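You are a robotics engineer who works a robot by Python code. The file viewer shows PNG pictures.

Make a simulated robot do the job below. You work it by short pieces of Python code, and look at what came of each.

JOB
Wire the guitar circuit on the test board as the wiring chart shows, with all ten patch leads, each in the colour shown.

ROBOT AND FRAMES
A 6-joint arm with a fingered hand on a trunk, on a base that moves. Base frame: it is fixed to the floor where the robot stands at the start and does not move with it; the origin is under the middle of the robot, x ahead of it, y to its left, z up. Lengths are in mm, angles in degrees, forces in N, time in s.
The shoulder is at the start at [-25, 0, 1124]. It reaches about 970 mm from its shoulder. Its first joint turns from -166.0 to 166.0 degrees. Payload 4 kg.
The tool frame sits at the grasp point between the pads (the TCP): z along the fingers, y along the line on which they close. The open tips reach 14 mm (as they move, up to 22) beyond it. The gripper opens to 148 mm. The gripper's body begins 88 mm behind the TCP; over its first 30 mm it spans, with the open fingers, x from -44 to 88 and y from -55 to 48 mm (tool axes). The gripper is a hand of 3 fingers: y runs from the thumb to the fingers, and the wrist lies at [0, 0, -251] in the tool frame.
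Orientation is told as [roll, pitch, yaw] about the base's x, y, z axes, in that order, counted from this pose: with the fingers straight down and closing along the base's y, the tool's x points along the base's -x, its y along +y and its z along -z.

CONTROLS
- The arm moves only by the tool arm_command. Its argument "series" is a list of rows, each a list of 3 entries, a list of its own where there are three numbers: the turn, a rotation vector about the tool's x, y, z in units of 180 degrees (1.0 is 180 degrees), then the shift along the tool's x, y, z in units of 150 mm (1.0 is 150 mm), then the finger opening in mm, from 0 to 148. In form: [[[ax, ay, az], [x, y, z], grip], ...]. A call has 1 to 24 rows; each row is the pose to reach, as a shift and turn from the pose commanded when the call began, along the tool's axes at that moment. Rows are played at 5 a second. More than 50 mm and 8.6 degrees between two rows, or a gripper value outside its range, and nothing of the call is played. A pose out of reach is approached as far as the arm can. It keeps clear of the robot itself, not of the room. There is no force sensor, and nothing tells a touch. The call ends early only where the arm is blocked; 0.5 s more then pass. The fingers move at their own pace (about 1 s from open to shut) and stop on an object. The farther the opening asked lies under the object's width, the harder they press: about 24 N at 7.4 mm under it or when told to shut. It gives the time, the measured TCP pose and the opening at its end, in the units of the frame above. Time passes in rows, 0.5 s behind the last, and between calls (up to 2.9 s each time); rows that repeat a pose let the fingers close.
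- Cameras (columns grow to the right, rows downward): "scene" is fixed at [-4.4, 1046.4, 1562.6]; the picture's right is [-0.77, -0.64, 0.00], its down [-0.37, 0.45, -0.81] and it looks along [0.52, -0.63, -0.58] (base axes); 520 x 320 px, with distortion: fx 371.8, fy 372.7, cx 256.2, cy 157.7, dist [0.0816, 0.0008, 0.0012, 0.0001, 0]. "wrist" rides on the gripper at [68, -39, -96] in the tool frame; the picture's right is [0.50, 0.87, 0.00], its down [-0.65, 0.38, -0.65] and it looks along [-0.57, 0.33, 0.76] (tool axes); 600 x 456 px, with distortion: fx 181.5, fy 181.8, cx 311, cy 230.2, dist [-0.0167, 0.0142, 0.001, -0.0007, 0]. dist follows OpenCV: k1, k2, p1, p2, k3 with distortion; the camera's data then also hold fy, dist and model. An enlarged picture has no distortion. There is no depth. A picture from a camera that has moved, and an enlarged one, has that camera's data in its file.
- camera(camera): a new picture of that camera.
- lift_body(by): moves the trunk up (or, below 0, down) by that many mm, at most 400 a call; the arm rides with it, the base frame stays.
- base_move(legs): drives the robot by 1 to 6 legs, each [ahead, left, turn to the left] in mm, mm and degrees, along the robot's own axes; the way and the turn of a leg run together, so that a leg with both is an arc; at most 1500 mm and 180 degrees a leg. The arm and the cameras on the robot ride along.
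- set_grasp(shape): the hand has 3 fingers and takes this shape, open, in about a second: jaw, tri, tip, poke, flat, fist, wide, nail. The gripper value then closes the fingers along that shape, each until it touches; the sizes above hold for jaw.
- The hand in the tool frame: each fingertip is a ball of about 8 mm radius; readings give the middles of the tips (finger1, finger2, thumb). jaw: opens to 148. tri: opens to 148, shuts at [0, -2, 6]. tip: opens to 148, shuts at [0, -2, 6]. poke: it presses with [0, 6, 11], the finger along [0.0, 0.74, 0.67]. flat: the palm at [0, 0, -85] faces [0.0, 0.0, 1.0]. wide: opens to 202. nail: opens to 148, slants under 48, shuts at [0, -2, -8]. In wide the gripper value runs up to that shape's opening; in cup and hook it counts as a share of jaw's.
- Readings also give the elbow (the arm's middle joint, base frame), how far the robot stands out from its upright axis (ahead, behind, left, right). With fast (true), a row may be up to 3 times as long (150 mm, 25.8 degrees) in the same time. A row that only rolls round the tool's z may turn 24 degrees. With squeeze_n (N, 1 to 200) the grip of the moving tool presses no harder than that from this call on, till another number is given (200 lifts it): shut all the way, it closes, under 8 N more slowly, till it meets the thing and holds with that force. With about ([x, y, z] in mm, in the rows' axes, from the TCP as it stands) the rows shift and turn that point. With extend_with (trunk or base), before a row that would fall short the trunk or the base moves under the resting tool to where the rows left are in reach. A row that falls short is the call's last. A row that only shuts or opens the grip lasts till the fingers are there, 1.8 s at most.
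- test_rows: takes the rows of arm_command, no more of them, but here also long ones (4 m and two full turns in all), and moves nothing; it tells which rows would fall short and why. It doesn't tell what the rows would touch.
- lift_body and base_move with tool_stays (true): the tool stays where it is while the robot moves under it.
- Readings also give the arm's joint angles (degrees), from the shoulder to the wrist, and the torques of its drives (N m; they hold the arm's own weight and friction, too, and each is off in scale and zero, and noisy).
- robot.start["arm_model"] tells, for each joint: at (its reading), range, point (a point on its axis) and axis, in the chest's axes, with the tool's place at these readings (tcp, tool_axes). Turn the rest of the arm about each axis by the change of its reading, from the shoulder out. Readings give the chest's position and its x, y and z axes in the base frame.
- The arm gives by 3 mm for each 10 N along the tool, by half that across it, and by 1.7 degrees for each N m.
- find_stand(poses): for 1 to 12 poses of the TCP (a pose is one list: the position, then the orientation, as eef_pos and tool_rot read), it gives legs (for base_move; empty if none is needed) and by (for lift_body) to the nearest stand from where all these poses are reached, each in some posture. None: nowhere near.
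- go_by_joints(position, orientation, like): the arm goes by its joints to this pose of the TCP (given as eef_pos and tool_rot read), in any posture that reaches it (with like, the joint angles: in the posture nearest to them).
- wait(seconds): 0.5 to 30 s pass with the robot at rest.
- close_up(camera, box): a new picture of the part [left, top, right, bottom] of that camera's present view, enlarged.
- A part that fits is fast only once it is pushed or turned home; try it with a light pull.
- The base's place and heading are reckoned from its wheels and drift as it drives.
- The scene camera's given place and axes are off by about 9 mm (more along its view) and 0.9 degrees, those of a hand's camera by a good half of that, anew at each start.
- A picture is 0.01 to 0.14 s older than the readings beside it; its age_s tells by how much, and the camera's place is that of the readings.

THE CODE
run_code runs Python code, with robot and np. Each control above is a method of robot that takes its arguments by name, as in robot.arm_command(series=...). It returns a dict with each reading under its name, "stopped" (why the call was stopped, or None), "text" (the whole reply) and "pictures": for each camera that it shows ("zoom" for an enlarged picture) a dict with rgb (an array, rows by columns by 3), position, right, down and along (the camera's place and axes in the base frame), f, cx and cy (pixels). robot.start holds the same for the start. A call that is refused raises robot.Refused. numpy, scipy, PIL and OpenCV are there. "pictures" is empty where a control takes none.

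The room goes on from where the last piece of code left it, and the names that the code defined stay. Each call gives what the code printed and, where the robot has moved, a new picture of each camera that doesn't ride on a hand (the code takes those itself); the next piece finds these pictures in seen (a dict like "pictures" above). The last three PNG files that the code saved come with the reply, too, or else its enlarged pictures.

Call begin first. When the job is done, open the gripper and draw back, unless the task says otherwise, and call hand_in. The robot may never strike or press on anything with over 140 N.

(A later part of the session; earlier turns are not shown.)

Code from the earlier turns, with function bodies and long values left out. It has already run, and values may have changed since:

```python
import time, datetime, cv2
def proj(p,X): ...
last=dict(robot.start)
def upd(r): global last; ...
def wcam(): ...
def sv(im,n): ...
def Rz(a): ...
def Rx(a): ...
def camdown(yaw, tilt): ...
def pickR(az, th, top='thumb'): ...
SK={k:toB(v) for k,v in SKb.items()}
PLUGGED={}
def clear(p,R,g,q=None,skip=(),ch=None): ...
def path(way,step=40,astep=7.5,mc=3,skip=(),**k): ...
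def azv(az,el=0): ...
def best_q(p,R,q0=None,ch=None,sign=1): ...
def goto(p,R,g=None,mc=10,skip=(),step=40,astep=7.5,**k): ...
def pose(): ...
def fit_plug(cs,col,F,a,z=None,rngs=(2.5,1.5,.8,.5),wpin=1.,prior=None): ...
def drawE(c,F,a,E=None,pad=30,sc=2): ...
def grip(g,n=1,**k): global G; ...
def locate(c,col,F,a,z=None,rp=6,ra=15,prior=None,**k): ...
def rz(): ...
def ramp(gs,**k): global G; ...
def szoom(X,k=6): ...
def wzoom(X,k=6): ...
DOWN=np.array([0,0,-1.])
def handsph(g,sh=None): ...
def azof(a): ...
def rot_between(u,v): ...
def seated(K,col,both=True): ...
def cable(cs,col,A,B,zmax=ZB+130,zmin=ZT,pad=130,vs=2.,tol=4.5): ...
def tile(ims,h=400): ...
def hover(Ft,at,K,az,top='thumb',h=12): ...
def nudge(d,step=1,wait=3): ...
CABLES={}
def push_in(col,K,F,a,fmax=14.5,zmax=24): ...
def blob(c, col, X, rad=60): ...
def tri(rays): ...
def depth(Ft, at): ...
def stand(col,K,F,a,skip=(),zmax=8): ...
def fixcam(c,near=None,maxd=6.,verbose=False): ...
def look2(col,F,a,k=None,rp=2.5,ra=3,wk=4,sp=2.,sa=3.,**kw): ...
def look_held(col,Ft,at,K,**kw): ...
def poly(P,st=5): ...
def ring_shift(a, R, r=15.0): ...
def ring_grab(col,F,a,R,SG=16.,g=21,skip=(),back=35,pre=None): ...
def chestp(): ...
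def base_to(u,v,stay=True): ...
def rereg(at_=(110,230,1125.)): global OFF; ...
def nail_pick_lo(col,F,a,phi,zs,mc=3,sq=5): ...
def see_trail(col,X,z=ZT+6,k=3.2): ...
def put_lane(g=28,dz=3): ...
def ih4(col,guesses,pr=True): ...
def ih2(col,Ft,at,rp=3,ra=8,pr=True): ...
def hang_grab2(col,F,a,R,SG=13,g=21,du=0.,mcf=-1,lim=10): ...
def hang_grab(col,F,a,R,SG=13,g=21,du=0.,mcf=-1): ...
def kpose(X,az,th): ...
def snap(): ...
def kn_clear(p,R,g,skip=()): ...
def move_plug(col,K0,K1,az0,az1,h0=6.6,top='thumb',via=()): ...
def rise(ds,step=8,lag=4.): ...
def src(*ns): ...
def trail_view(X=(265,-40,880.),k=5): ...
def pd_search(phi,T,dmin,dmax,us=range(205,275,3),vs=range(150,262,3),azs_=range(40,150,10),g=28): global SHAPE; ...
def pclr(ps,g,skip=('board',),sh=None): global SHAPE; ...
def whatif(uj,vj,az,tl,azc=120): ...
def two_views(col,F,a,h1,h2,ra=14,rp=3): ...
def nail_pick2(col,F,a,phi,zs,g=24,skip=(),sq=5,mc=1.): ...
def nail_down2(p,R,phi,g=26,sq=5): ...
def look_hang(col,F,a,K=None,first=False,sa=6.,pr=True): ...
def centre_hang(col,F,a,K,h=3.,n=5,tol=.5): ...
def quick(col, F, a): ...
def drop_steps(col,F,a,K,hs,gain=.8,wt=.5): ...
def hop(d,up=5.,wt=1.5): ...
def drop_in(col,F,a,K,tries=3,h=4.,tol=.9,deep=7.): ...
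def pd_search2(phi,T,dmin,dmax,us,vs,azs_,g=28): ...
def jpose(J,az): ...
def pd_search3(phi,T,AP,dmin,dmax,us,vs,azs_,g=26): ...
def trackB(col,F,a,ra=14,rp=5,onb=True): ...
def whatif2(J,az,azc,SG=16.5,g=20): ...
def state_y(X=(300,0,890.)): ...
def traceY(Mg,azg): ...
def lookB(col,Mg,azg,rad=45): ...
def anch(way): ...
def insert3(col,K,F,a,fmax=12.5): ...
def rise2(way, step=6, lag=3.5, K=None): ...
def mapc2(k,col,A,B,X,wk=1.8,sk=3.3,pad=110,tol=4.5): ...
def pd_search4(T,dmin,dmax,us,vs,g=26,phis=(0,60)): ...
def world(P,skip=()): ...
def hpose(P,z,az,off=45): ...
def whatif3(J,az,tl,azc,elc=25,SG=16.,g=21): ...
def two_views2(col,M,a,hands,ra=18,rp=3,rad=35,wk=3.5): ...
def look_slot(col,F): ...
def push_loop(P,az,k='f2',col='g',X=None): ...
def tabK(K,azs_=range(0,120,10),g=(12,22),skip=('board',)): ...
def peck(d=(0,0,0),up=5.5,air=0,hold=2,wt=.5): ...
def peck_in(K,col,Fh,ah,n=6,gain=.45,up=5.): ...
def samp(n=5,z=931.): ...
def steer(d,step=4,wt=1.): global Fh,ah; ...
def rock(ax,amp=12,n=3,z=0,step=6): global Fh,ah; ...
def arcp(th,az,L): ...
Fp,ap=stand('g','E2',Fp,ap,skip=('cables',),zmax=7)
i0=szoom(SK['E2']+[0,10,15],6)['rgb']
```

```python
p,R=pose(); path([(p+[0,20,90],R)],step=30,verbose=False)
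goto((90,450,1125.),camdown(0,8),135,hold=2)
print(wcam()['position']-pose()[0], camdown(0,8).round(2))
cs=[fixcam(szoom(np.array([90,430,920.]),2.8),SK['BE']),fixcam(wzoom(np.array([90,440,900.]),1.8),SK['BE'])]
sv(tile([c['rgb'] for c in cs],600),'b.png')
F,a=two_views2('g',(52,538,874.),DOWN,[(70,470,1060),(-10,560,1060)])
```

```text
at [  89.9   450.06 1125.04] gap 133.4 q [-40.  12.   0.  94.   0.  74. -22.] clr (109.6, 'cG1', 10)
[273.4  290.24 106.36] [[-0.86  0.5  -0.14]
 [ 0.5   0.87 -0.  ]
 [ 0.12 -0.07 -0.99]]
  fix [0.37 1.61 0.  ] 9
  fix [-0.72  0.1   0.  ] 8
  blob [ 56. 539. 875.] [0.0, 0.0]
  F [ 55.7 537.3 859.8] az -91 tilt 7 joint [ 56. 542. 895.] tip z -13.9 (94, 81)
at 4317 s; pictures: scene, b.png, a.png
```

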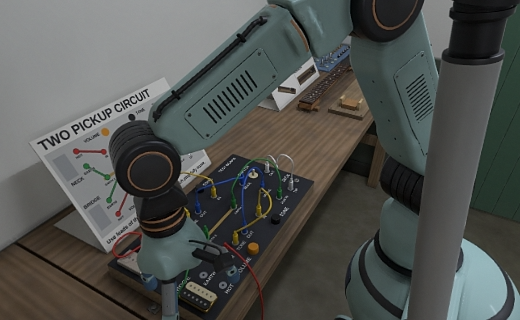

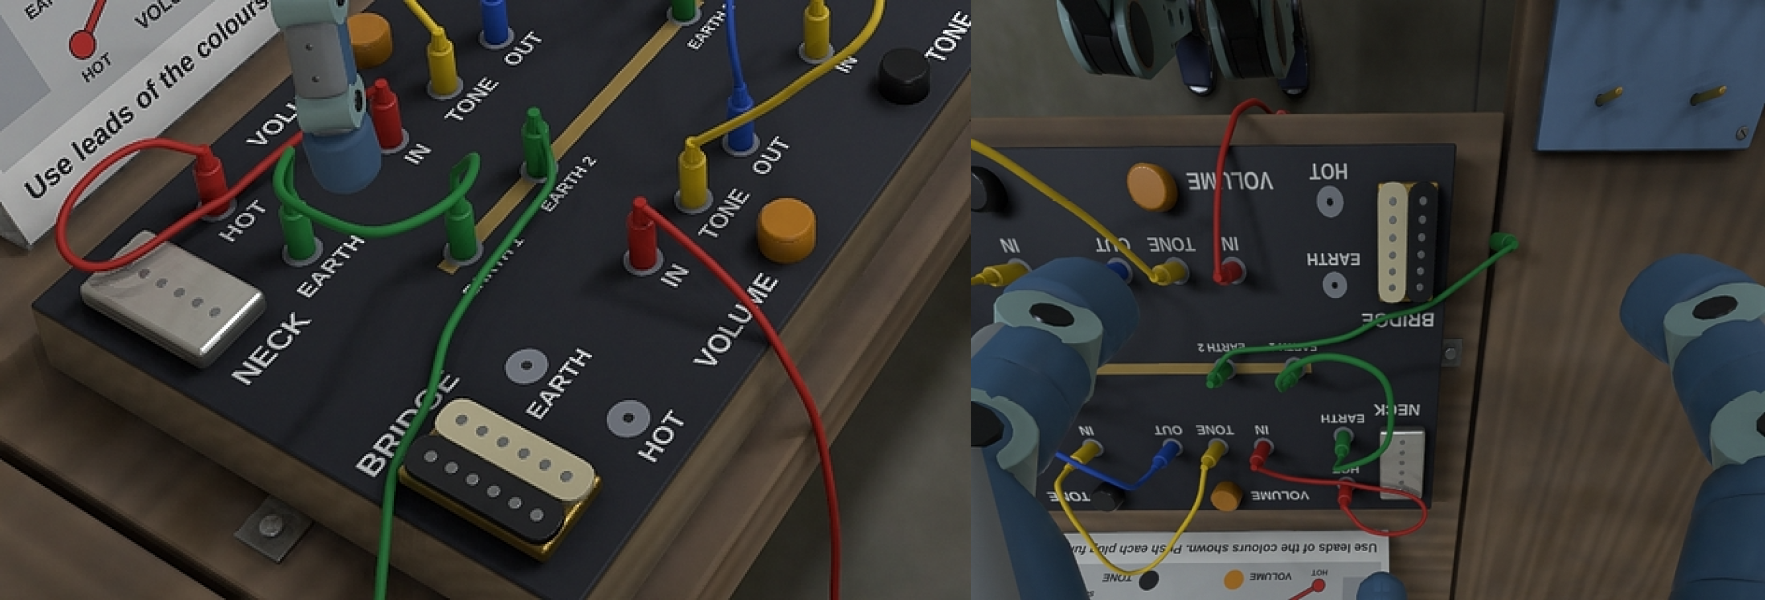

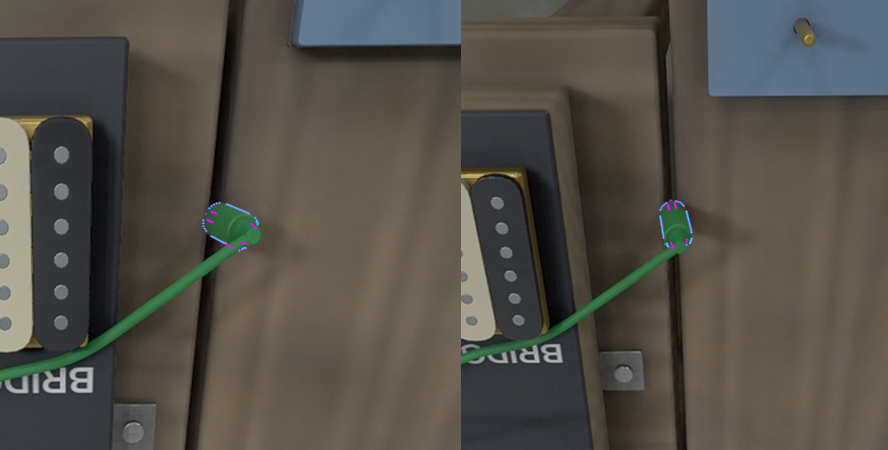

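```python
def leanR(az,laz,deg,top='thumb'):
    z=np.sin(np.radians(deg))*azv(laz+180)-np.cos(np.radians(deg))*np.array([0,0,1.]); return rot_between(DOWN,z)@pickR(az,0,top)
for deg in (0,8,12,16):
  for taz in (300,305,310):
    Rf=leanR(taz,185,deg); Rg=rot_between(DOWN,a)@Rz(-60)@Rf
    pg=F-a*17+ring_shift(a,Rg)-Rg[:,2]*6; Ft_=Rg.T@(F-pg)
    cl=[min(clear(SK['BE']+[0,0,h]-Rf@Ft_,Rf,g_,None,('board',))[0] for g_ in (13,22)) for h in (0,12,25,45)]
    cl2=[min(x for x in clear(SK['BE']+[0,0,h]-Rf@Ft_,Rf,22,None,('board',)) if x[1]=='cG1')[0] for h in (0,12,25,45)]
    print(deg,taz,'slot',clear(pg,Rg,21,None,())[0],'BE',cl,cl2)
```

```text
0 300 slot (5.8, 'bench', 0) BE [(0.5, 'cG1', 18), (0.5, 'cG1', 17), (2.0, 'cG1', 16), (1.5, 'cG1', 14)] [0.6, 1.1, 2.6, 1.6]
0 305 slot (5.0, 'board', 24) BE [(1.3, 'puB', 11), (4.2, 'cG1', 17), (4.2, 'cG1', 25), (4.5, 'cG1', 14)] [4.1, 4.9, 5.1, 4.9]
0 310 slot (4.0, 'board', 24) BE [(0.7, 'puB', 11), (0.8, 'cG1', 26), (0.8, 'cG1', 25), (2.1, 'cG1', 23)] [1.1, 1.5, 1.5, 2.1]
8 300 slot (3.3, 'bench', 0) BE [(3.3, 'puB', 11), (7.6, 'cG1', 17), (5.9, 'cG1', 16), (4.9, 'cG1', 14)] [9.2, 7.6, 6.5, 4.9]
8 305 slot (3.4, 'bench', 0) BE [(2.5, 'puB', 11), (9.5, 'cG1', 25), (8.5, 'cG1', 24), (7.6, 'cG1', 23)] [10.4, 9.5, 8.5, 7.6]
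8 310 slot (3.5, 'bench', 0) BE [(1.8, 'puB', 11), (5.7, 'cG1', 25), (5.2, 'cG1', 24), (4.9, 'cG1', 23)] [6.2, 5.7, 5.2, 4.9]
12 300 slot (2.0, 'bench', 0) BE [(3.9, 'puB', 11), (11.1, 'puB', 10), (8.7, 'cG1', 16), (6.8, 'cG1', 14)] [12.4, 11.6, 9.0, 6.8]
12 305 slot (2.1, 'bench', 0) BE [(3.1, 'puB', 11), (10.4, 'puB', 10), (10.2, 'cG1', 24), (8.7, 'cG1', 22)] [13.2, 11.9, 10.2, 8.7]
12 310 slot (2.3, 'bench', 0) BE [(2.3, 'puB', 11), (8.1, 'cG1', 25), (6.9, 'cG1', 24), (6.4, 'cG1', 22)] [8.9, 8.1, 6.9, 6.4]
16 300 slot (0.8, 'bench', 0) BE [(4.4, 'puB', 10), (11.7, 'puB', 10), (11.1, 'cG1', 15), (8.2, 'cG1', 13)] [15.9, 14.0, 11.1, 8.2]
16 305 slot (0.9, 'bench', 0) BE [(3.6, 'puB', 10), (10.9, 'puB', 10), (12.1, 'cG1', 24), (9.7, 'cG1', 22)] [16.3, 14.3, 12.1, 9.7]
16 310 slot (1.1, 'bench', 0) BE [(2.8, 'puB', 11), (10.3, 'puB', 10), (8.9, 'cG1', 24), (7.3, 'cG1', 22)] [12.1, 10.6, 8.9, 7.3]
at 4317 s; pictures: none, as the robot has not moved
```

```python
Rf=leanR(304,185,10); Rg=rot_between(DOWN,a)@Rz(-60)@Rf
pg=F-a*17+ring_shift(a,Rg)-Rg[:,2]*6
print(best_q(pg,Rg).round(),clear(pg,Rg,21,best_q(pg,Rg),())[:3],clear(pg-Rg[:,2]*45,Rg,21,None,())[:2])
goto(pg-Rg[:,2]*110+[0,0,40],Rg,21,verbose=True); grip(21,4)
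Ft,at=ring_grab('g',F,a,Rg,SG=17,back=45)
print(Ft,at)
```

```text
[-57.  39.   0.  98. -25.  52.  10.] [(2.7, 'bench', 0), (2.7, 'bench2', 0), (10.3, 'board', 24)] [(25.1, 'jig2', 3), (37.2, 'board', 20)]
at [  44.53  570.35 1027.55] gap 70.9 q [-62.  29.   0.  88. -20.  71.   5.] clr (103.1, 'jig2', 0)
  refit [ 2.5 -0.4 -0.6] [-0.  0. -0.] (49, 44)
  contact -0.0
   [ 1.6  1.5 21.1] [0.18 0.1  0.98] ang 11.6 s [-13.7 -17.8 -17.6] d [12.8 10.7 12.8] (31, 27) gap 14.7
   in [6.0, 5.3, 6.8] r [12.  11.8 12.9] z [5.1 4.7 5. ] 14.7 4327.7
[ 1.64  1.5  21.11] [0.18 0.1  0.98]
at 4328 s; pictures: scene, a.png
```

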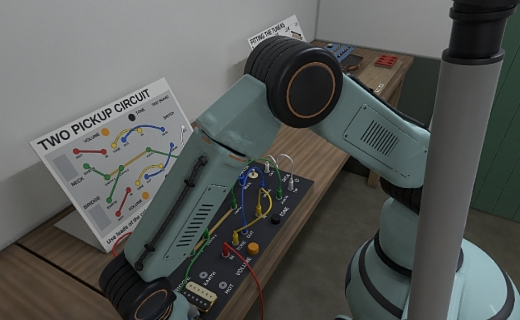

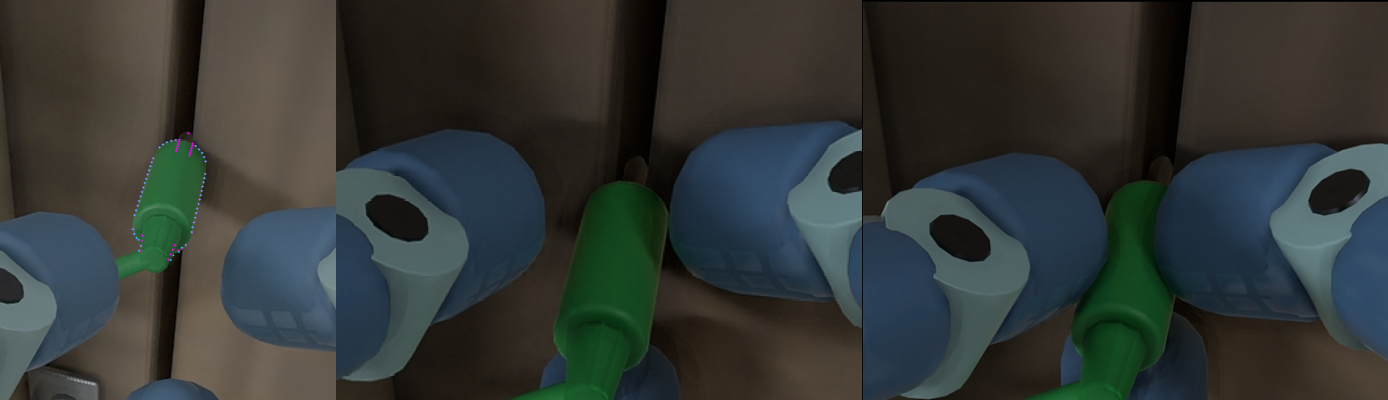

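```python
grip(6,3,squeeze_n=12); print(rz())
p,R=pose(); aw=R@at
path([(p-aw*17,R)],step=5,w=0,mc=-4,verbose=False); p1=p-aw*17+[0,-8,30]; path([(p1,R)],step=8,w=0,mc=0,verbose=False)
Ft,at=ih2('g',Ft,at); print(depth(Ft,at))
ph,Rh=hover(Ft,at,'BE',304,'thumb',h=12); print(ph,azof(-Rh[:,1]),Rh[:,2].round(2))
Rm=Rz(-30)@Rh
way=[(np.array([56,520,962.]),Rm),(np.array([54,495,968.]),Rh),(np.array([54,460,968.]),Rh)]
for w in way+[(np.array([58,425,962.]),Rh),(ph,Rh)]: print(w[0].round(),clear(w[0],w[1],13,None,('board',))[:2])
path(way,step=8,astep=5,w=.4,mc=4,skip=('board',))
sv(tile([szoom(np.array([90,430,930.]),3)['rgb'],wcam()['rgb']],600),'a.png')
```

```text
('r', array([10.9, 11. , 12.4]), 'z', array([4.1, 4. , 4.5]), 15.1, 4328.5)
   [ 0.8  1.7 20.7] [0.15 0.09 0.99] ang 9.9 s [-14.8 -17.6 -17.4] d [12.1  9.5 12.6] (27, 22) gap 15.1
[5.3, 4.5, 7.2]
[ 77.16 416.23 946.47] -56.38855180735442 [ 0.17  0.01 -0.99]
[ 56. 520. 962.] [(36.4, 'puB', 20), (54.3, 'cG1', 26)]
[ 54. 495. 968.] [(31.0, 'cG1', 26), (35.4, 'puB', 0)]
[ 54. 460. 968.] [(24.2, 'cG1', 24), (34.8, 'puB', 0)]
[ 58. 425. 962.] [(24.5, 'cG1', 24), (33.2, 'puB', 10)]
[ 77. 416. 946.] [(10.9, 'cG1', 16), (21.9, 'puB', 10)]
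at [ 53.76 460.46 968.21] gap 15.1 q [-49.  14.   0. 123. -24.  33. -58.] clr (25.6, 'cG1', 25)
at 4335 s; pictures: scene, a.png
```

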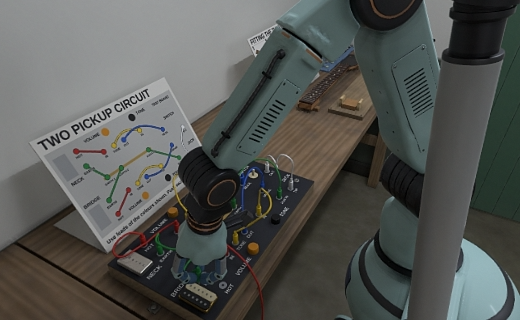

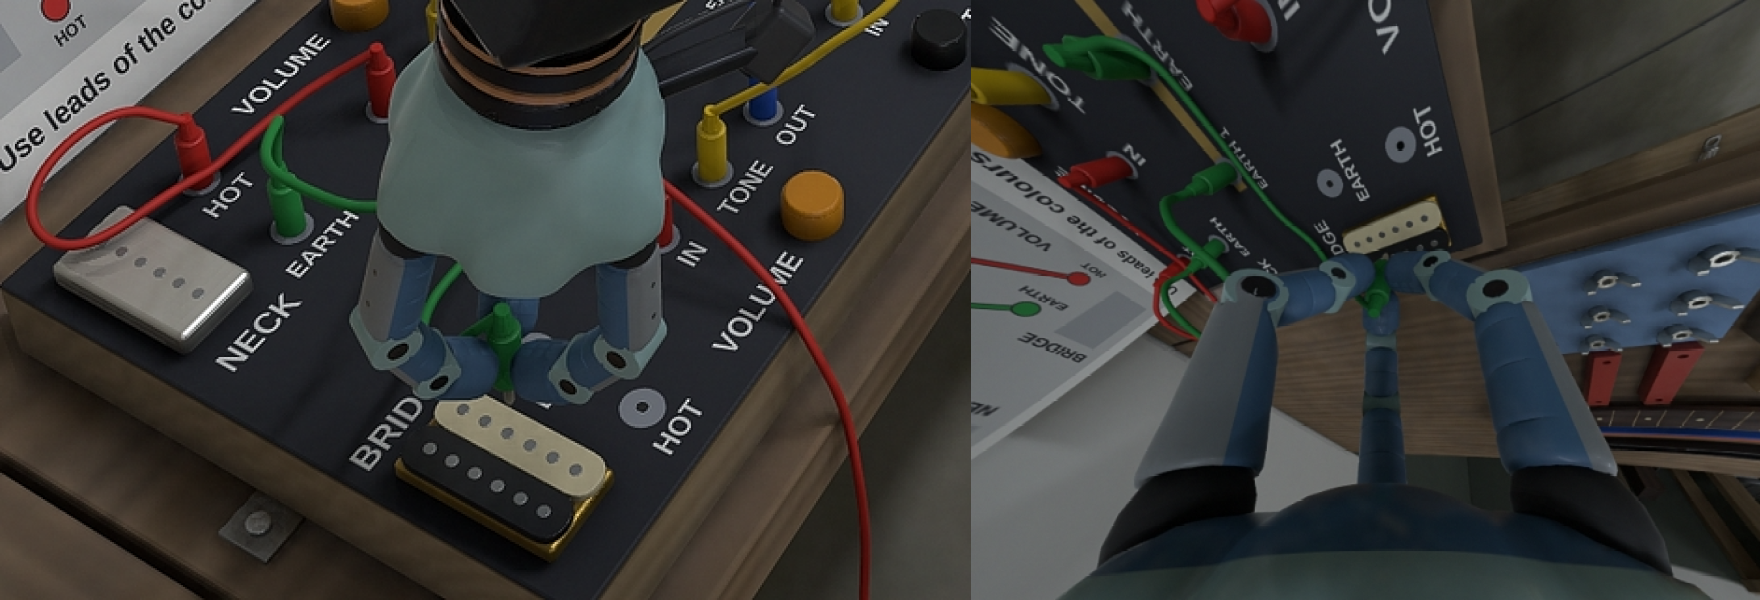

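```python
way=[(np.array([58,425,962.]),Rh),(ph+[-6,0,6],Rh),(ph,Rh)]
path(way,step=6,astep=5,w=.6,mc=4,hold=2,skip=('board',)); upd(robot.wait(seconds=1))
Fp,ap=look_held('g',Ft,at,'BE')
sv(tile([drawE(look2.c,Fp,ap,look2.E[0],pad=100),drawE(look2.s,Fp,ap,look2.E[1],pad=60)],450),'b.png')
sv(tile([szoom(np.array([90,430,930.]),4)['rgb'],wcam()['rgb']],600),'a.png')
```

```text
at [ 76.1  415.95 946.22] gap 15.1 q [-42.  15.   0. 126. -25.  28. -63.] clr (10.9, 'cG1', 16)
  tip [-2.5 -1.3 13.3] axis [ 0.02  0.01 -1.  ] (60, 42) [30, 30] fix [-1.   0.2]
at 4339 s; pictures: scene, b.png, a.png
```

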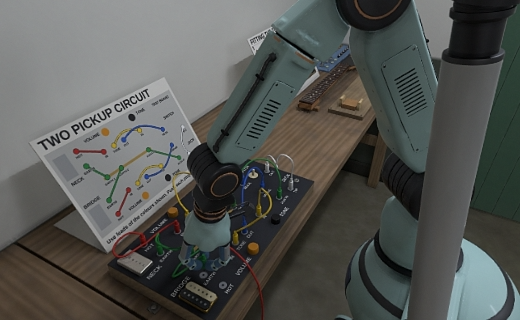

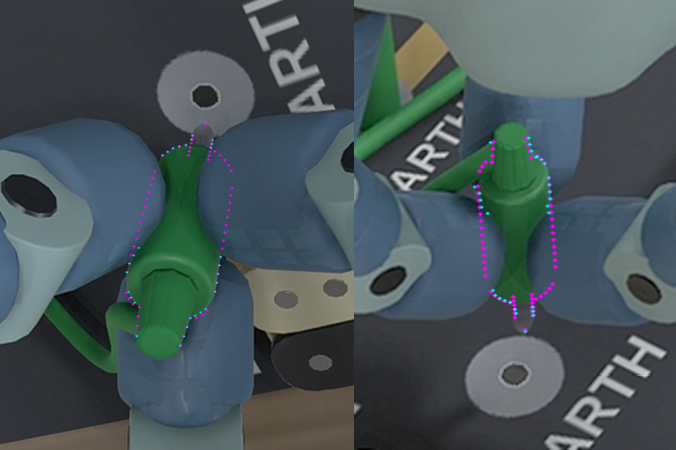

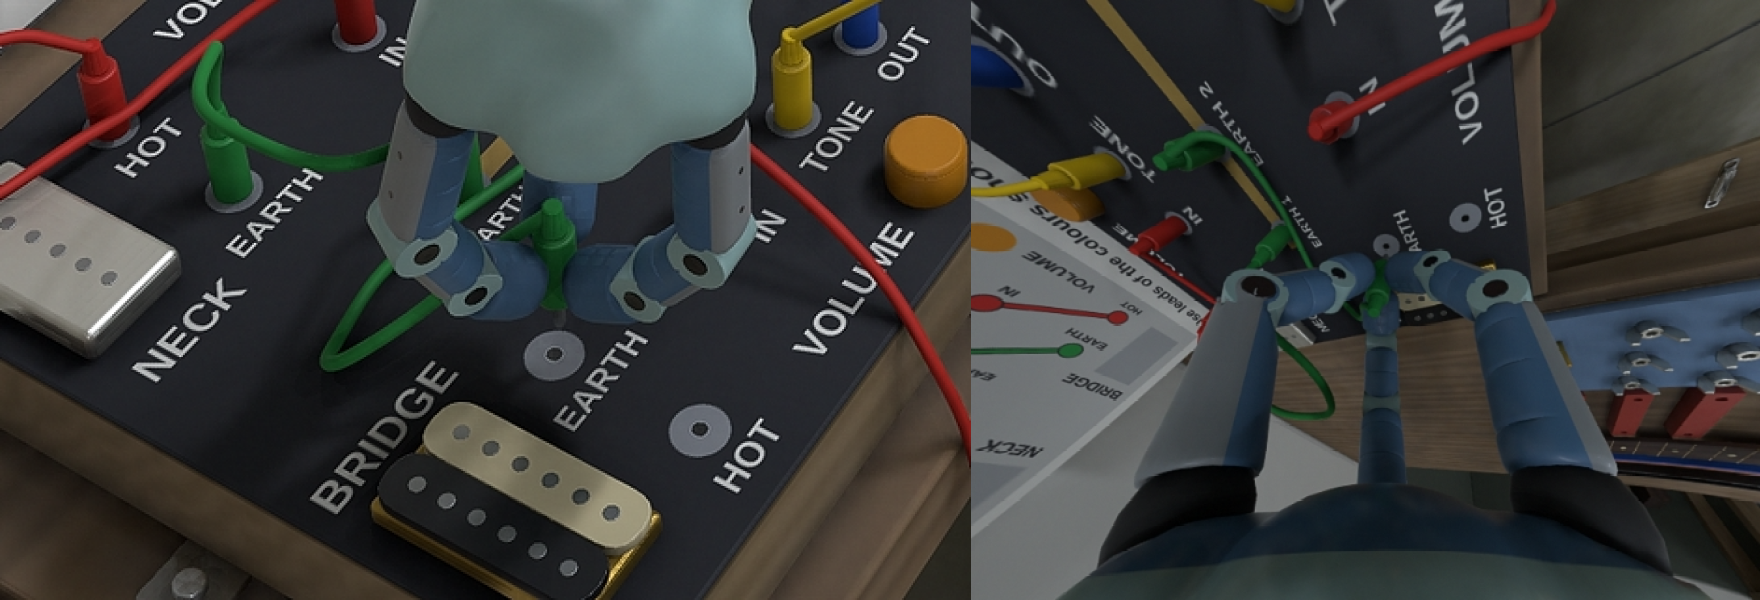

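```python
h=insert3('g','BE',Fp,ap); print(h)
```

```text
tip [-0.1  0.1  5. ] axis [ 0.02  0.01 -1.  ] (58, 41) [29, 29] fix [-0.5  1.3]
  tip [-0.1  0.4  2.4] axis [ 0.02  0.01 -1.  ] (55, 42) [29, 26] fix [-1.   0.2]
  push  0:0.6 3:-0.3 5:1.3 8:3.0
  tip [ 0.1  0.2 -6.8] axis [ 0.02  0.02 -1.  ] (59, 44) [31, 28] fix [0.  0.4]
   r [10.9 11.1 12.4] z [4.1 4.7 4.5] 15.2 4345.1
  push  9:3.2 12:6.7 13:9.0 15:6.8 16:6.7 18:7.7 19:12.1 21:13.3
  seated BE [0.03 0.01 0.18] [ 0.01 -0.01 -1.  ] (24, 17)
0.18088994988102058
at 4351 s; pictures: scene, a.png, b.png
```

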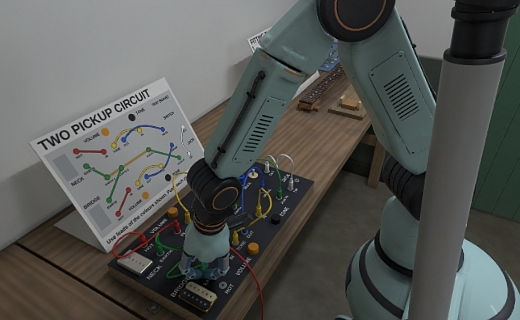

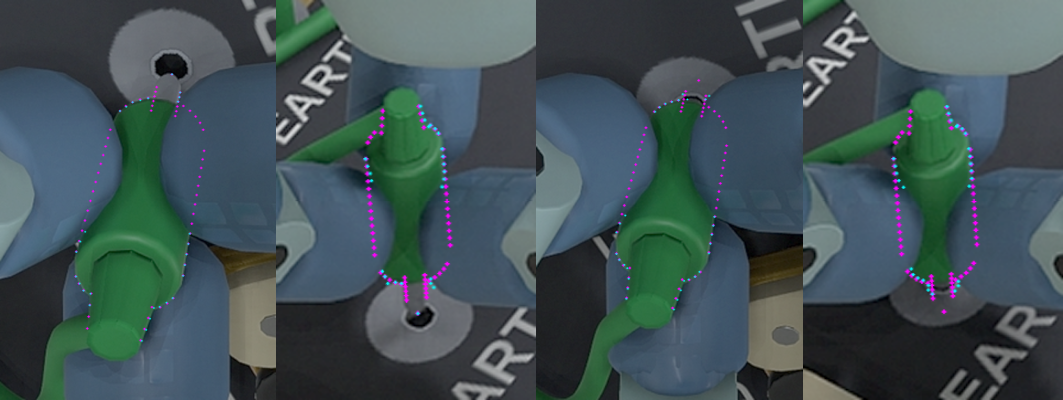

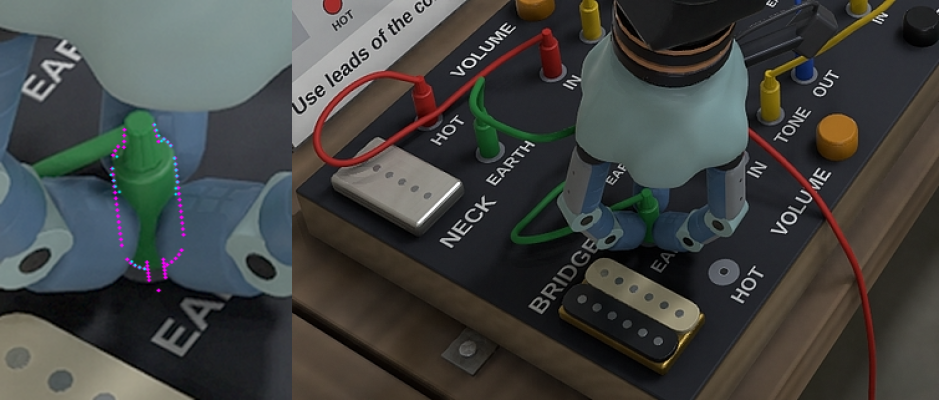

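```python
nudge([0,0,3.5],step=1.5,wait=0)
ramp(list(np.linspace(13,21,8)),squeeze_n=5)
sv(tile([szoom(SK['BE']+[15,10,25],6)['rgb'],wzoom(SK['BE']+[15,10,25],2.2)['rgb']],600),'a.png')
p,R=pose(); print(clear(p,R,21,None,('board',))[:3],kn_clear(p,R,21))
```

```text
[(-1.7, 'puB', 12), (13.1, 'cG1', 27), (28.7, 'pE1', 25)] (13.1, 'cG1')
at 4353 s; pictures: scene, a.png
```

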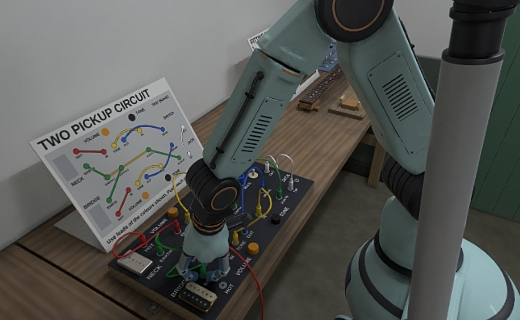

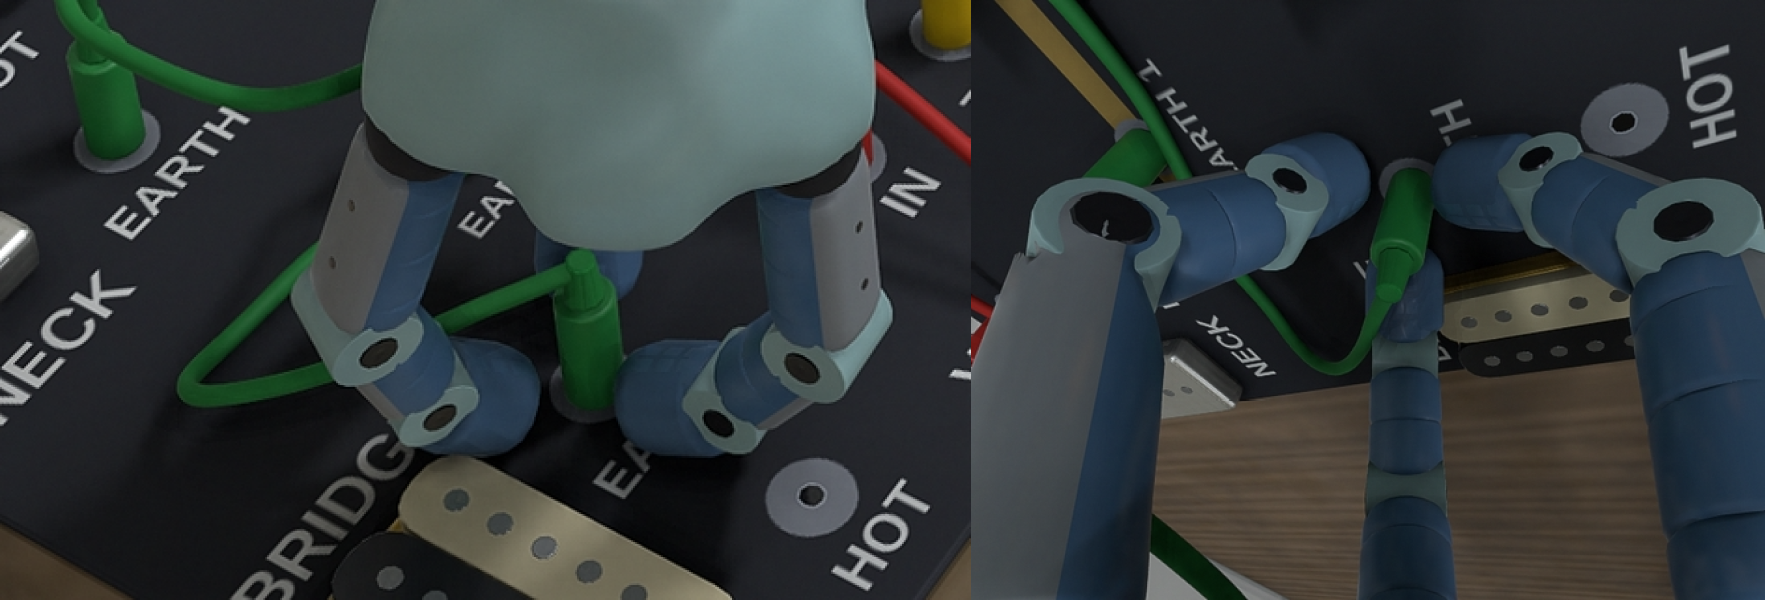

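```python
rise2([([0,0,8],2),([0,0,18],4),([-2,0,32],4),([-10,0,50],2),([-25,0,80],0),([-35,0,130],0)],K='BE'); PLUGGED['BE']='g'
goto((110,400,1125.),camdown(0,8),135,hold=2)
ims=[]
for K in ('BE','E2','E1','NE'): seated(K,'g'); ims.append(seated.im)
sv(tile(ims,250),'b.png')
cs=[fixcam(szoom(np.array([100,410,920.]),3.3),SK['BH']),fixcam(wzoom(np.array([100,410,920.]),1.8),SK['BH'])]
sv(tile([c['rgb'] for c in cs],600),'a.png')
```

```text
at [ 110.41  399.9  1125.04] gap 134.1 q [-33.  10.   0.  96.   0.  74. -29.] clr (60.2, 'cG1', 10)
  seated BE [-0.02  0.01 -0.17] [-0.01  0.01 -1.  ] (93, 85)
  seated E2 [-0.05 -0.08 -0.16] [ 0.   -0.01 -1.  ] (96, 72)
  seated E1 [ 0.03 -0.14  0.24] [ 0.01 -0.   -1.  ] (85, 72)
  seated NE [-0.03  0.13  0.56] [ 0.   -0.02 -1.  ] (102, 90)
at 4364 s; pictures: scene, b.png, a.png
```

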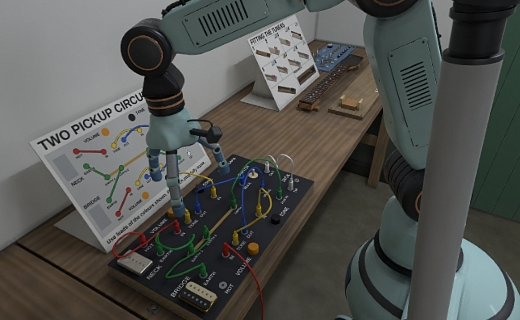

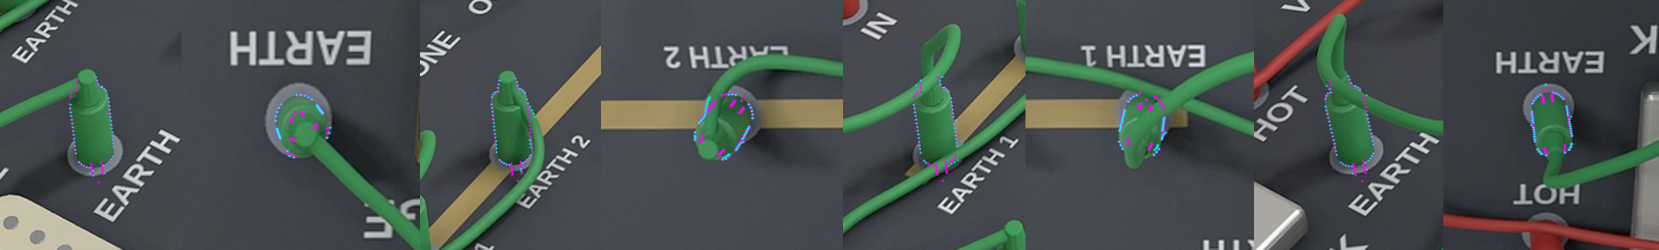

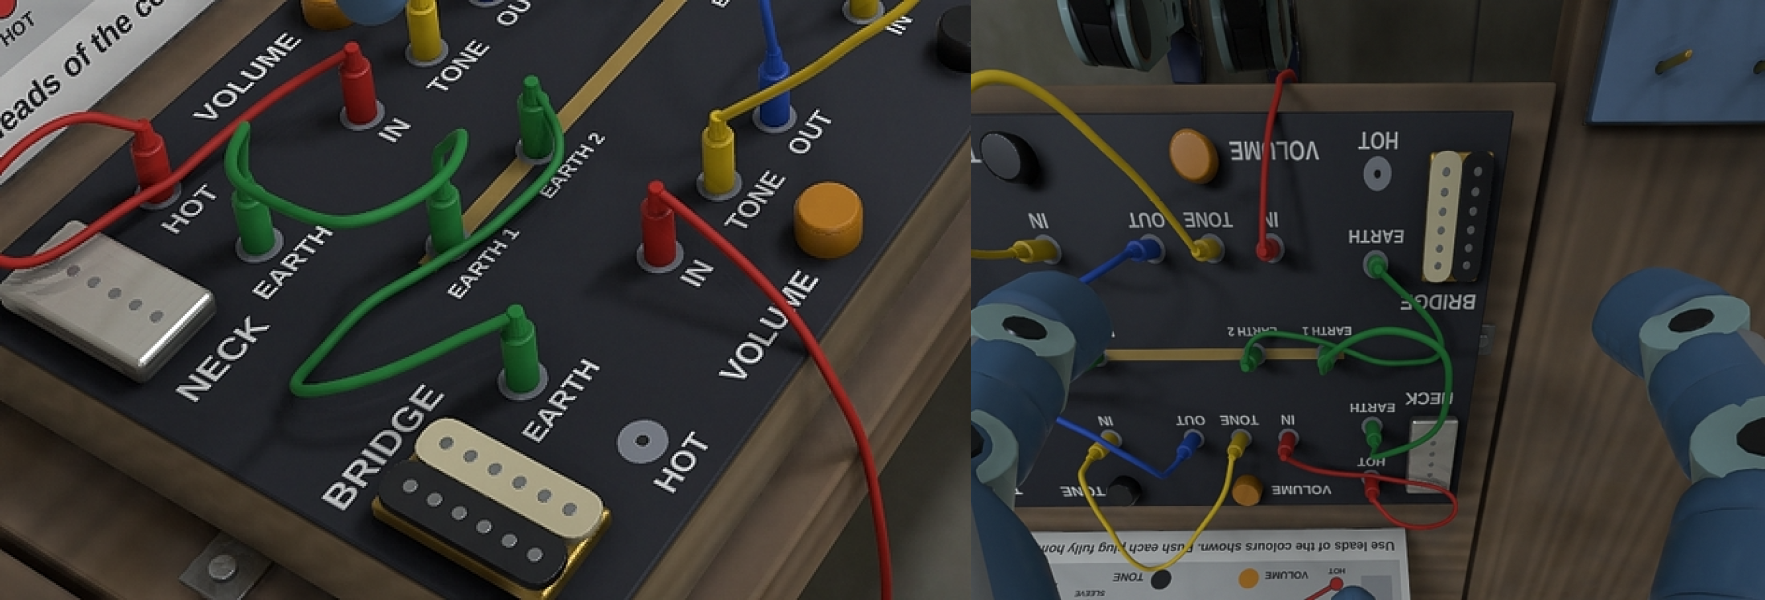

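```python
CABLES['G2']=poly([SK['E2']+[0,0,28],SK['E2']+[-10,8,8],np.array([127,382,906.]),np.array([138,430,904.]),np.array([130,472,904.]),SK['BE']+[0,0,32]],4)
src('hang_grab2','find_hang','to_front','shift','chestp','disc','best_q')
print(CABLES['R2'][::6].round().tolist(), chestp(), last['robot x, y, heading'])
```

```text
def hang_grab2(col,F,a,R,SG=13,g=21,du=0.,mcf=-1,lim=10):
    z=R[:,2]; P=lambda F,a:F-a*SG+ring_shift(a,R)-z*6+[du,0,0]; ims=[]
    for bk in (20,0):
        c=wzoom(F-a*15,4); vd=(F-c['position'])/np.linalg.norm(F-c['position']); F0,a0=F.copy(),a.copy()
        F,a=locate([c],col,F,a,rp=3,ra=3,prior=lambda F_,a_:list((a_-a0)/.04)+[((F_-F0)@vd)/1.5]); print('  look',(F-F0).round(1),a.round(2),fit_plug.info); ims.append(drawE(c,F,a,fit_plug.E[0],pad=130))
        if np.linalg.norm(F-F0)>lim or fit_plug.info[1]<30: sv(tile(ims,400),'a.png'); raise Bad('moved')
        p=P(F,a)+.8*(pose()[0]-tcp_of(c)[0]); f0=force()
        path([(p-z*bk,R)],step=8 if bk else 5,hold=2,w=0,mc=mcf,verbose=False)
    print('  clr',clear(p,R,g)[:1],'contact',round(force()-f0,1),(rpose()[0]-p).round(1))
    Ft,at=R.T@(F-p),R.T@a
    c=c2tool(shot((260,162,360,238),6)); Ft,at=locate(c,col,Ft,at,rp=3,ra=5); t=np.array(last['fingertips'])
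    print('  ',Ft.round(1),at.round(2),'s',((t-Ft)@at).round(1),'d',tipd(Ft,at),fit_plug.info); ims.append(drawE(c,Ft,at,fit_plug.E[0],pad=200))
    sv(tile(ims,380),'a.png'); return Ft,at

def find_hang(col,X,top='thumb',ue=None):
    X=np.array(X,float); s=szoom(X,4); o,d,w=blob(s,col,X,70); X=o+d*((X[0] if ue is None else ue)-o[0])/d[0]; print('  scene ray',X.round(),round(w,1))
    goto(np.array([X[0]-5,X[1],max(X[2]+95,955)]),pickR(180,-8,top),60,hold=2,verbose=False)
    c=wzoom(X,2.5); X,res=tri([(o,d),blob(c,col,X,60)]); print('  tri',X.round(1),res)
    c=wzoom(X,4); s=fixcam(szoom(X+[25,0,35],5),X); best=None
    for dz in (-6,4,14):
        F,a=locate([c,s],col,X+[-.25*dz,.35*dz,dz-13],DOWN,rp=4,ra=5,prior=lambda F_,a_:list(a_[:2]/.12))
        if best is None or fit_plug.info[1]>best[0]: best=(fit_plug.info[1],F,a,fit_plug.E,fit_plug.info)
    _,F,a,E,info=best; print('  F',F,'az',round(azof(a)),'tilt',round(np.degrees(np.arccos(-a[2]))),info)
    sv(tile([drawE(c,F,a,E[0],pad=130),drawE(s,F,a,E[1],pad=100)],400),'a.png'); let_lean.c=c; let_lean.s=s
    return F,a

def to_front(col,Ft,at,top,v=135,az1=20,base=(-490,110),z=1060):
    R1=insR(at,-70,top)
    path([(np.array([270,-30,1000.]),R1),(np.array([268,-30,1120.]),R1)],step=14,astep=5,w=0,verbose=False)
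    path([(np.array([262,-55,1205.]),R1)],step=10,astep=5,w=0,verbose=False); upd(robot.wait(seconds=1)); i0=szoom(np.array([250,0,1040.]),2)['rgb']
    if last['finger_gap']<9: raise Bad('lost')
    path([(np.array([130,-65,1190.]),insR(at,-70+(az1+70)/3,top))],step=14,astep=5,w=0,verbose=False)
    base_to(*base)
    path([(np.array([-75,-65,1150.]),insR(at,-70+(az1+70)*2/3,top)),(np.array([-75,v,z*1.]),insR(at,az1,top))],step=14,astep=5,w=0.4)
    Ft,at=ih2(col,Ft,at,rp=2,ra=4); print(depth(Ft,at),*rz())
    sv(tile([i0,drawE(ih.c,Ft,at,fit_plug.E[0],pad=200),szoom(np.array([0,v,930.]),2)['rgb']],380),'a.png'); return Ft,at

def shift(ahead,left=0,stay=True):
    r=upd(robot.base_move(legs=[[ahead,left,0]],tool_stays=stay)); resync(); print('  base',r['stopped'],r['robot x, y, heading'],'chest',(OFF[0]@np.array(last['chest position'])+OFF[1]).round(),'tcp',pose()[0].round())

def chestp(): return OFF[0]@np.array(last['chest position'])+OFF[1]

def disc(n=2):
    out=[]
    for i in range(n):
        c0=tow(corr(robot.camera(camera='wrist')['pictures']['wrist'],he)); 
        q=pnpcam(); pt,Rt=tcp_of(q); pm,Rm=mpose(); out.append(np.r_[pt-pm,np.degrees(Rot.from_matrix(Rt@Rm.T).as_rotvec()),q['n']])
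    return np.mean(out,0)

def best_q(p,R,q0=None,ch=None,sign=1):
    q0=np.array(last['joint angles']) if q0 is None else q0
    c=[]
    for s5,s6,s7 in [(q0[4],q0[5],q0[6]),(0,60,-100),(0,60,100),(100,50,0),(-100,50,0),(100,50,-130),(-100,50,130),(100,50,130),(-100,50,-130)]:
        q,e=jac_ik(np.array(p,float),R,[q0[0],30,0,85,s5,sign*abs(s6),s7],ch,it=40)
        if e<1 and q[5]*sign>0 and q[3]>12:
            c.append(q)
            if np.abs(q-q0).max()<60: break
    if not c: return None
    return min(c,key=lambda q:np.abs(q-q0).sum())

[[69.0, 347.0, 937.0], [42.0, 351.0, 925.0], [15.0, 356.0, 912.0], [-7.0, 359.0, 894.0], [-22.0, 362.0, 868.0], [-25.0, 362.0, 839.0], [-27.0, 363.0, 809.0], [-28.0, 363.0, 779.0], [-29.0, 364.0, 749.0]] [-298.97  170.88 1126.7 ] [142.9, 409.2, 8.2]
at 4364 s; pictures: none, as the robot has not moved
```

```python
goto((40,330,1125.),camdown(0,8),135,hold=1)
base_to(-545,250)
rereg((50,300,1125.))
print(chestp(),np.round(last['joint angles']))
sv(wcam()['rgb'],'a.png')
```

```text
at [  40.24  329.48 1124.57] gap 134.1 q [-29.  -4.   0. 114.   0.  70. -33.] clr (115.9, 'cY2', 20)
  base None [-109.6, 451.3, 8.4] chest [-545.  251. 1127.] tcp [  43.  329. 1125.]
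  disc [-0.94  0.02  0.14  0.12  0.01  0.1   8.5 ]
  disc [-0.1  -0.06  0.11  0.13 -0.02  0.    7.  ]
[-545.41  248.93 1128.2 ] [ -7.  29.   0.  64.  -0.  87. -54.]
at 4372 s; pictures: scene, a.png
```

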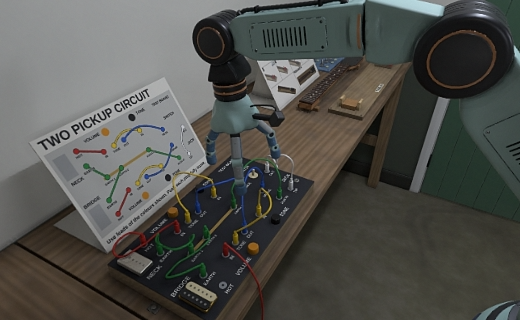

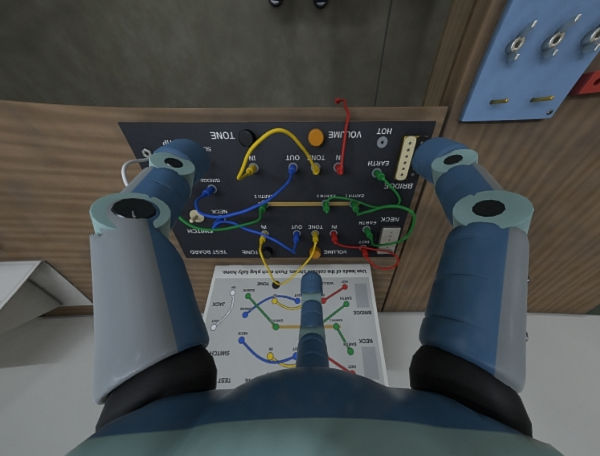

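```python
goto((-140,330,1080.),camdown(0,8),135,verbose=True)
goto((-150,330,900.),camdown(0,8),135,hold=2,verbose=True)
c=wzoom(np.array([-30,364,760.]),2.0); sv(tile([wcam()['rgb'],c['rgb']],600),'a.png')
```

```text
at [-140.5   329.84 1080.57] gap 134.1 q [-14.   3.   0. 112.   0.  65. -48.] clr (94.7, 'cY2', 10)
at [-150.39  329.94  900.08] gap 134.1 q [-13.  21.   0. 124.   0.  36. -48.] clr (52.2, 'bench', 10)
at 4375 s; pictures: scene, a.png
```

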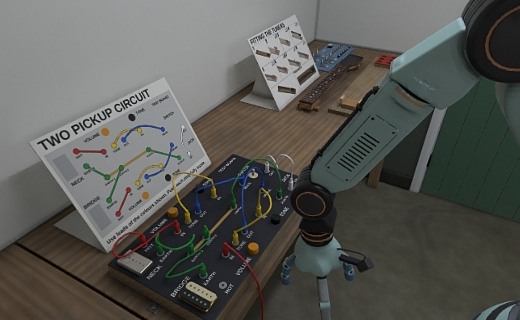

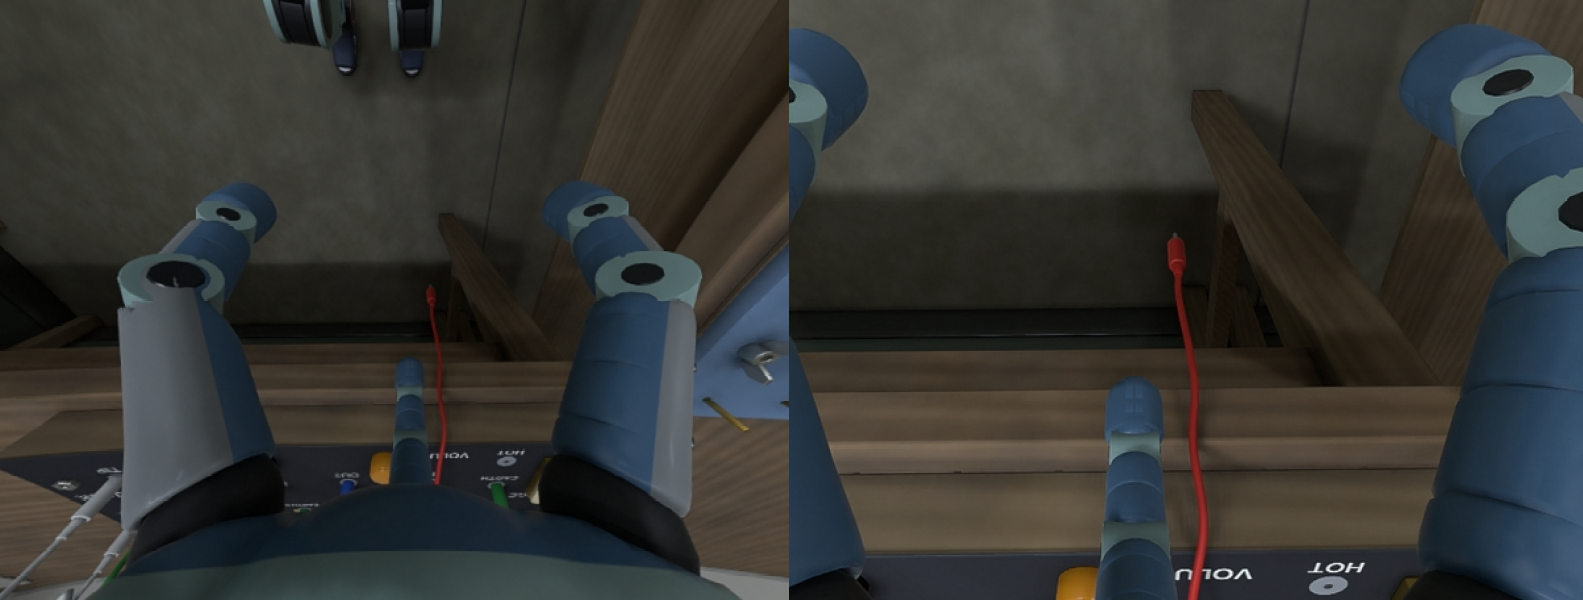

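```python
cs=[]; M=np.array([-30,360,715.])
for h in ((-150,290,850.),(-150,425,850.),(-175,360,790.)):
    goto(np.array(h),camdown(0,8),135,hold=2,verbose=True); cs.append(wzoom(M,4))
M,res=tri([blob(c,'r',M,50) for c in cs]); print(M.round(1),res)
F,a=locate(cs,'r',M-[0,0,13],DOWN,rp=3,ra=12)
print(F.round(1),a.round(3),round(azof(a)),np.degrees(np.arccos(-a[2])),fit_plug.info)
sv(tile([drawE(c,F,a,e,pad=150) for c,e in zip(cs,fit_plug.E)],450),'a.png'); csR=cs
```

```text
at [-149.75  289.78  850.55] gap 134.1 q [ -7.  27.   0. 124.   0.  29. -54.] clr (39.0, 'bench', 15)
at [-150.44  425.25  850.  ] gap 134.1 q [-25.  31.   0. 118.   0.  32. -36.] clr (32.4, 'cR2', 15)
at [-174.97  359.9   789.47] gap 134.1 q [-18.  36.   0. 125.  -0.  19. -43.] clr (41.3, 'bench', 16)
[-32.4 360.3 703.4] [4.7, 4.9, 7.9]
[-38.1 360.5 700.7] [-0.1   0.03 -0.99] 162 5.8458753800631 (139, 108)
at 4379 s; pictures: scene, a.png
```

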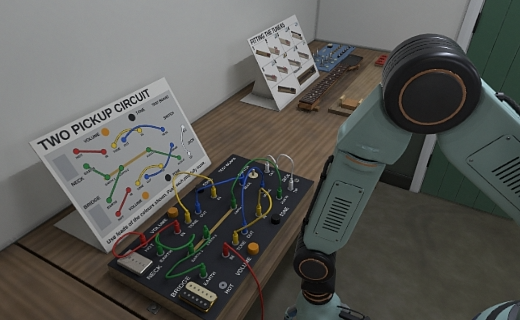

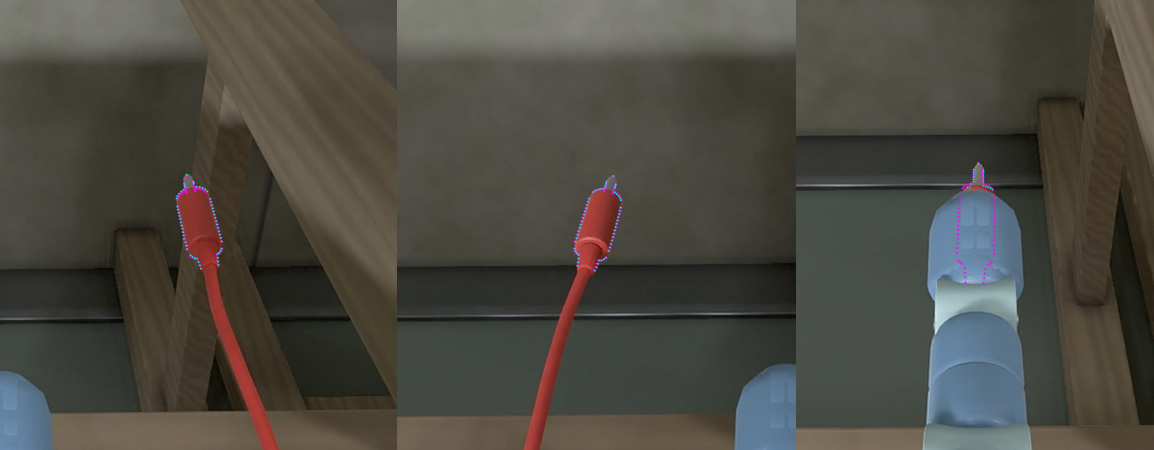

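```python
J=F-36*a
C=cable([csR[0],csR[1]],'r',J,np.array([-24,362,855.]),pad=60,zmin=690,zmax=900,tol=5) if False else None
CABLES['R2']=poly([SK['BVI']+[0,0,33],np.array([15,356,915.]),np.array([-10,359,892.]),np.array([-23,361,862.]),np.array([-28,361,800.]),J+[1,0,12]],4)
ims=[]
for c in csR[:2]:
    im=c['rgb'].copy()
    for q in proj(c,CABLES['R2']): cv2.circle(im,(int(q[0]),int(q[1])),1,(0,255,255),-1)
    ims.append(im)
sv(tile(ims,456),'a.png')
for th in (-18,-21,-24,-28):
  for lat in (0,-10,-18,10):
    R=Rx(lat)@pickR(180,th,'thumb'); p=F-a*14+ring_shift(a,R)-R[:,2]*6; q=best_q(p,R); q2=best_q(p-R[:,2]*75+[-8,0,10],R)
    cl=clear(p,R,20,q); clb=[x for x in cl if x[1]!='cR2'][:1]; S_=handsph(20); P_=p+S_[:,:3]@R.T; dc=(world(P_)['cR2']-S_[:,3])
    print(th,lat,None if q is None else q.round(),None if q2 is None else q2[5].round(),clb,dc[:30].min().round(),dc[30:].min().round(),round(np.degrees(np.arccos(R[:,2]@a))))
```

```text
-18 0 [ -16.   49.    0.  116. -148.   12.  162.] 10.0 [(9.3, 'bench', 6)] 20.0 5.0 24
-18 -10 [ -22.   51.    0.  113. -107.   19.  123.] 19.0 [(9.1, 'bench', 6)] 11.0 8.0 26
-18 -18 [-25.  53.   0. 110. -91.  26. 109.] 28.0 [(8.7, 'bench', 6)] 4.0 15.0 31
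-18 10 [ -11.   50.    0.  118.  160.   15. -149.] 12.0 [(9.2, 'bench', 6)] 10.0 9.0 25
-21 0 [ -17.   50.    0.  118. -154.   17.  169.] 15.0 [(11.4, 'bench', 3)] 19.0 11.0 27
-21 -10 [ -22.   51.    0.  115. -118.   21.  135.] 21.0 [(11.2, 'bench', 3)] 14.0 14.0 29
-21 -18 [ -26.   53.    0.  112. -101.   28.  119.] 29.0 [(10.8, 'bench', 3)] 7.0 20.0 33
-21 10 None None [(11.3, 'bench', 3)] 15.0 15.0 28
-24 0 None 20.0 [(12.8, 'bench', 3)] 19.0 17.0 30
-24 -10 [ -22.   51.    0.  117. -127.   25.  144.] 25.0 [(12.6, 'bench', 3)] 14.0 20.0 32
-24 -18 [ -26.   53.    0.  114. -109.   30.  128.] 31.0 [(12.1, 'bench', 3)] 9.0 25.0 35
-24 10 None None [(12.7, 'bench', 3)] 15.0 21.0 31
-28 0 None None [(13.4, 'bench', 0)] 19.0 26.0 34
-28 -10 [ -23.   52.    0.  119. -135.   31.  153.] 30.0 [(13.2, 'bench', 0)] 13.0 27.0 35
-28 -18 [ -27.   54.    0.  116. -118.   34.  138.] 35.0 [(12.7, 'bench', 0)] 9.0 32.0 39
-28 10 None None [(13.3, 'bench', 0)] 14.0 28.0 34
at 4379 s; pictures: a.png
```

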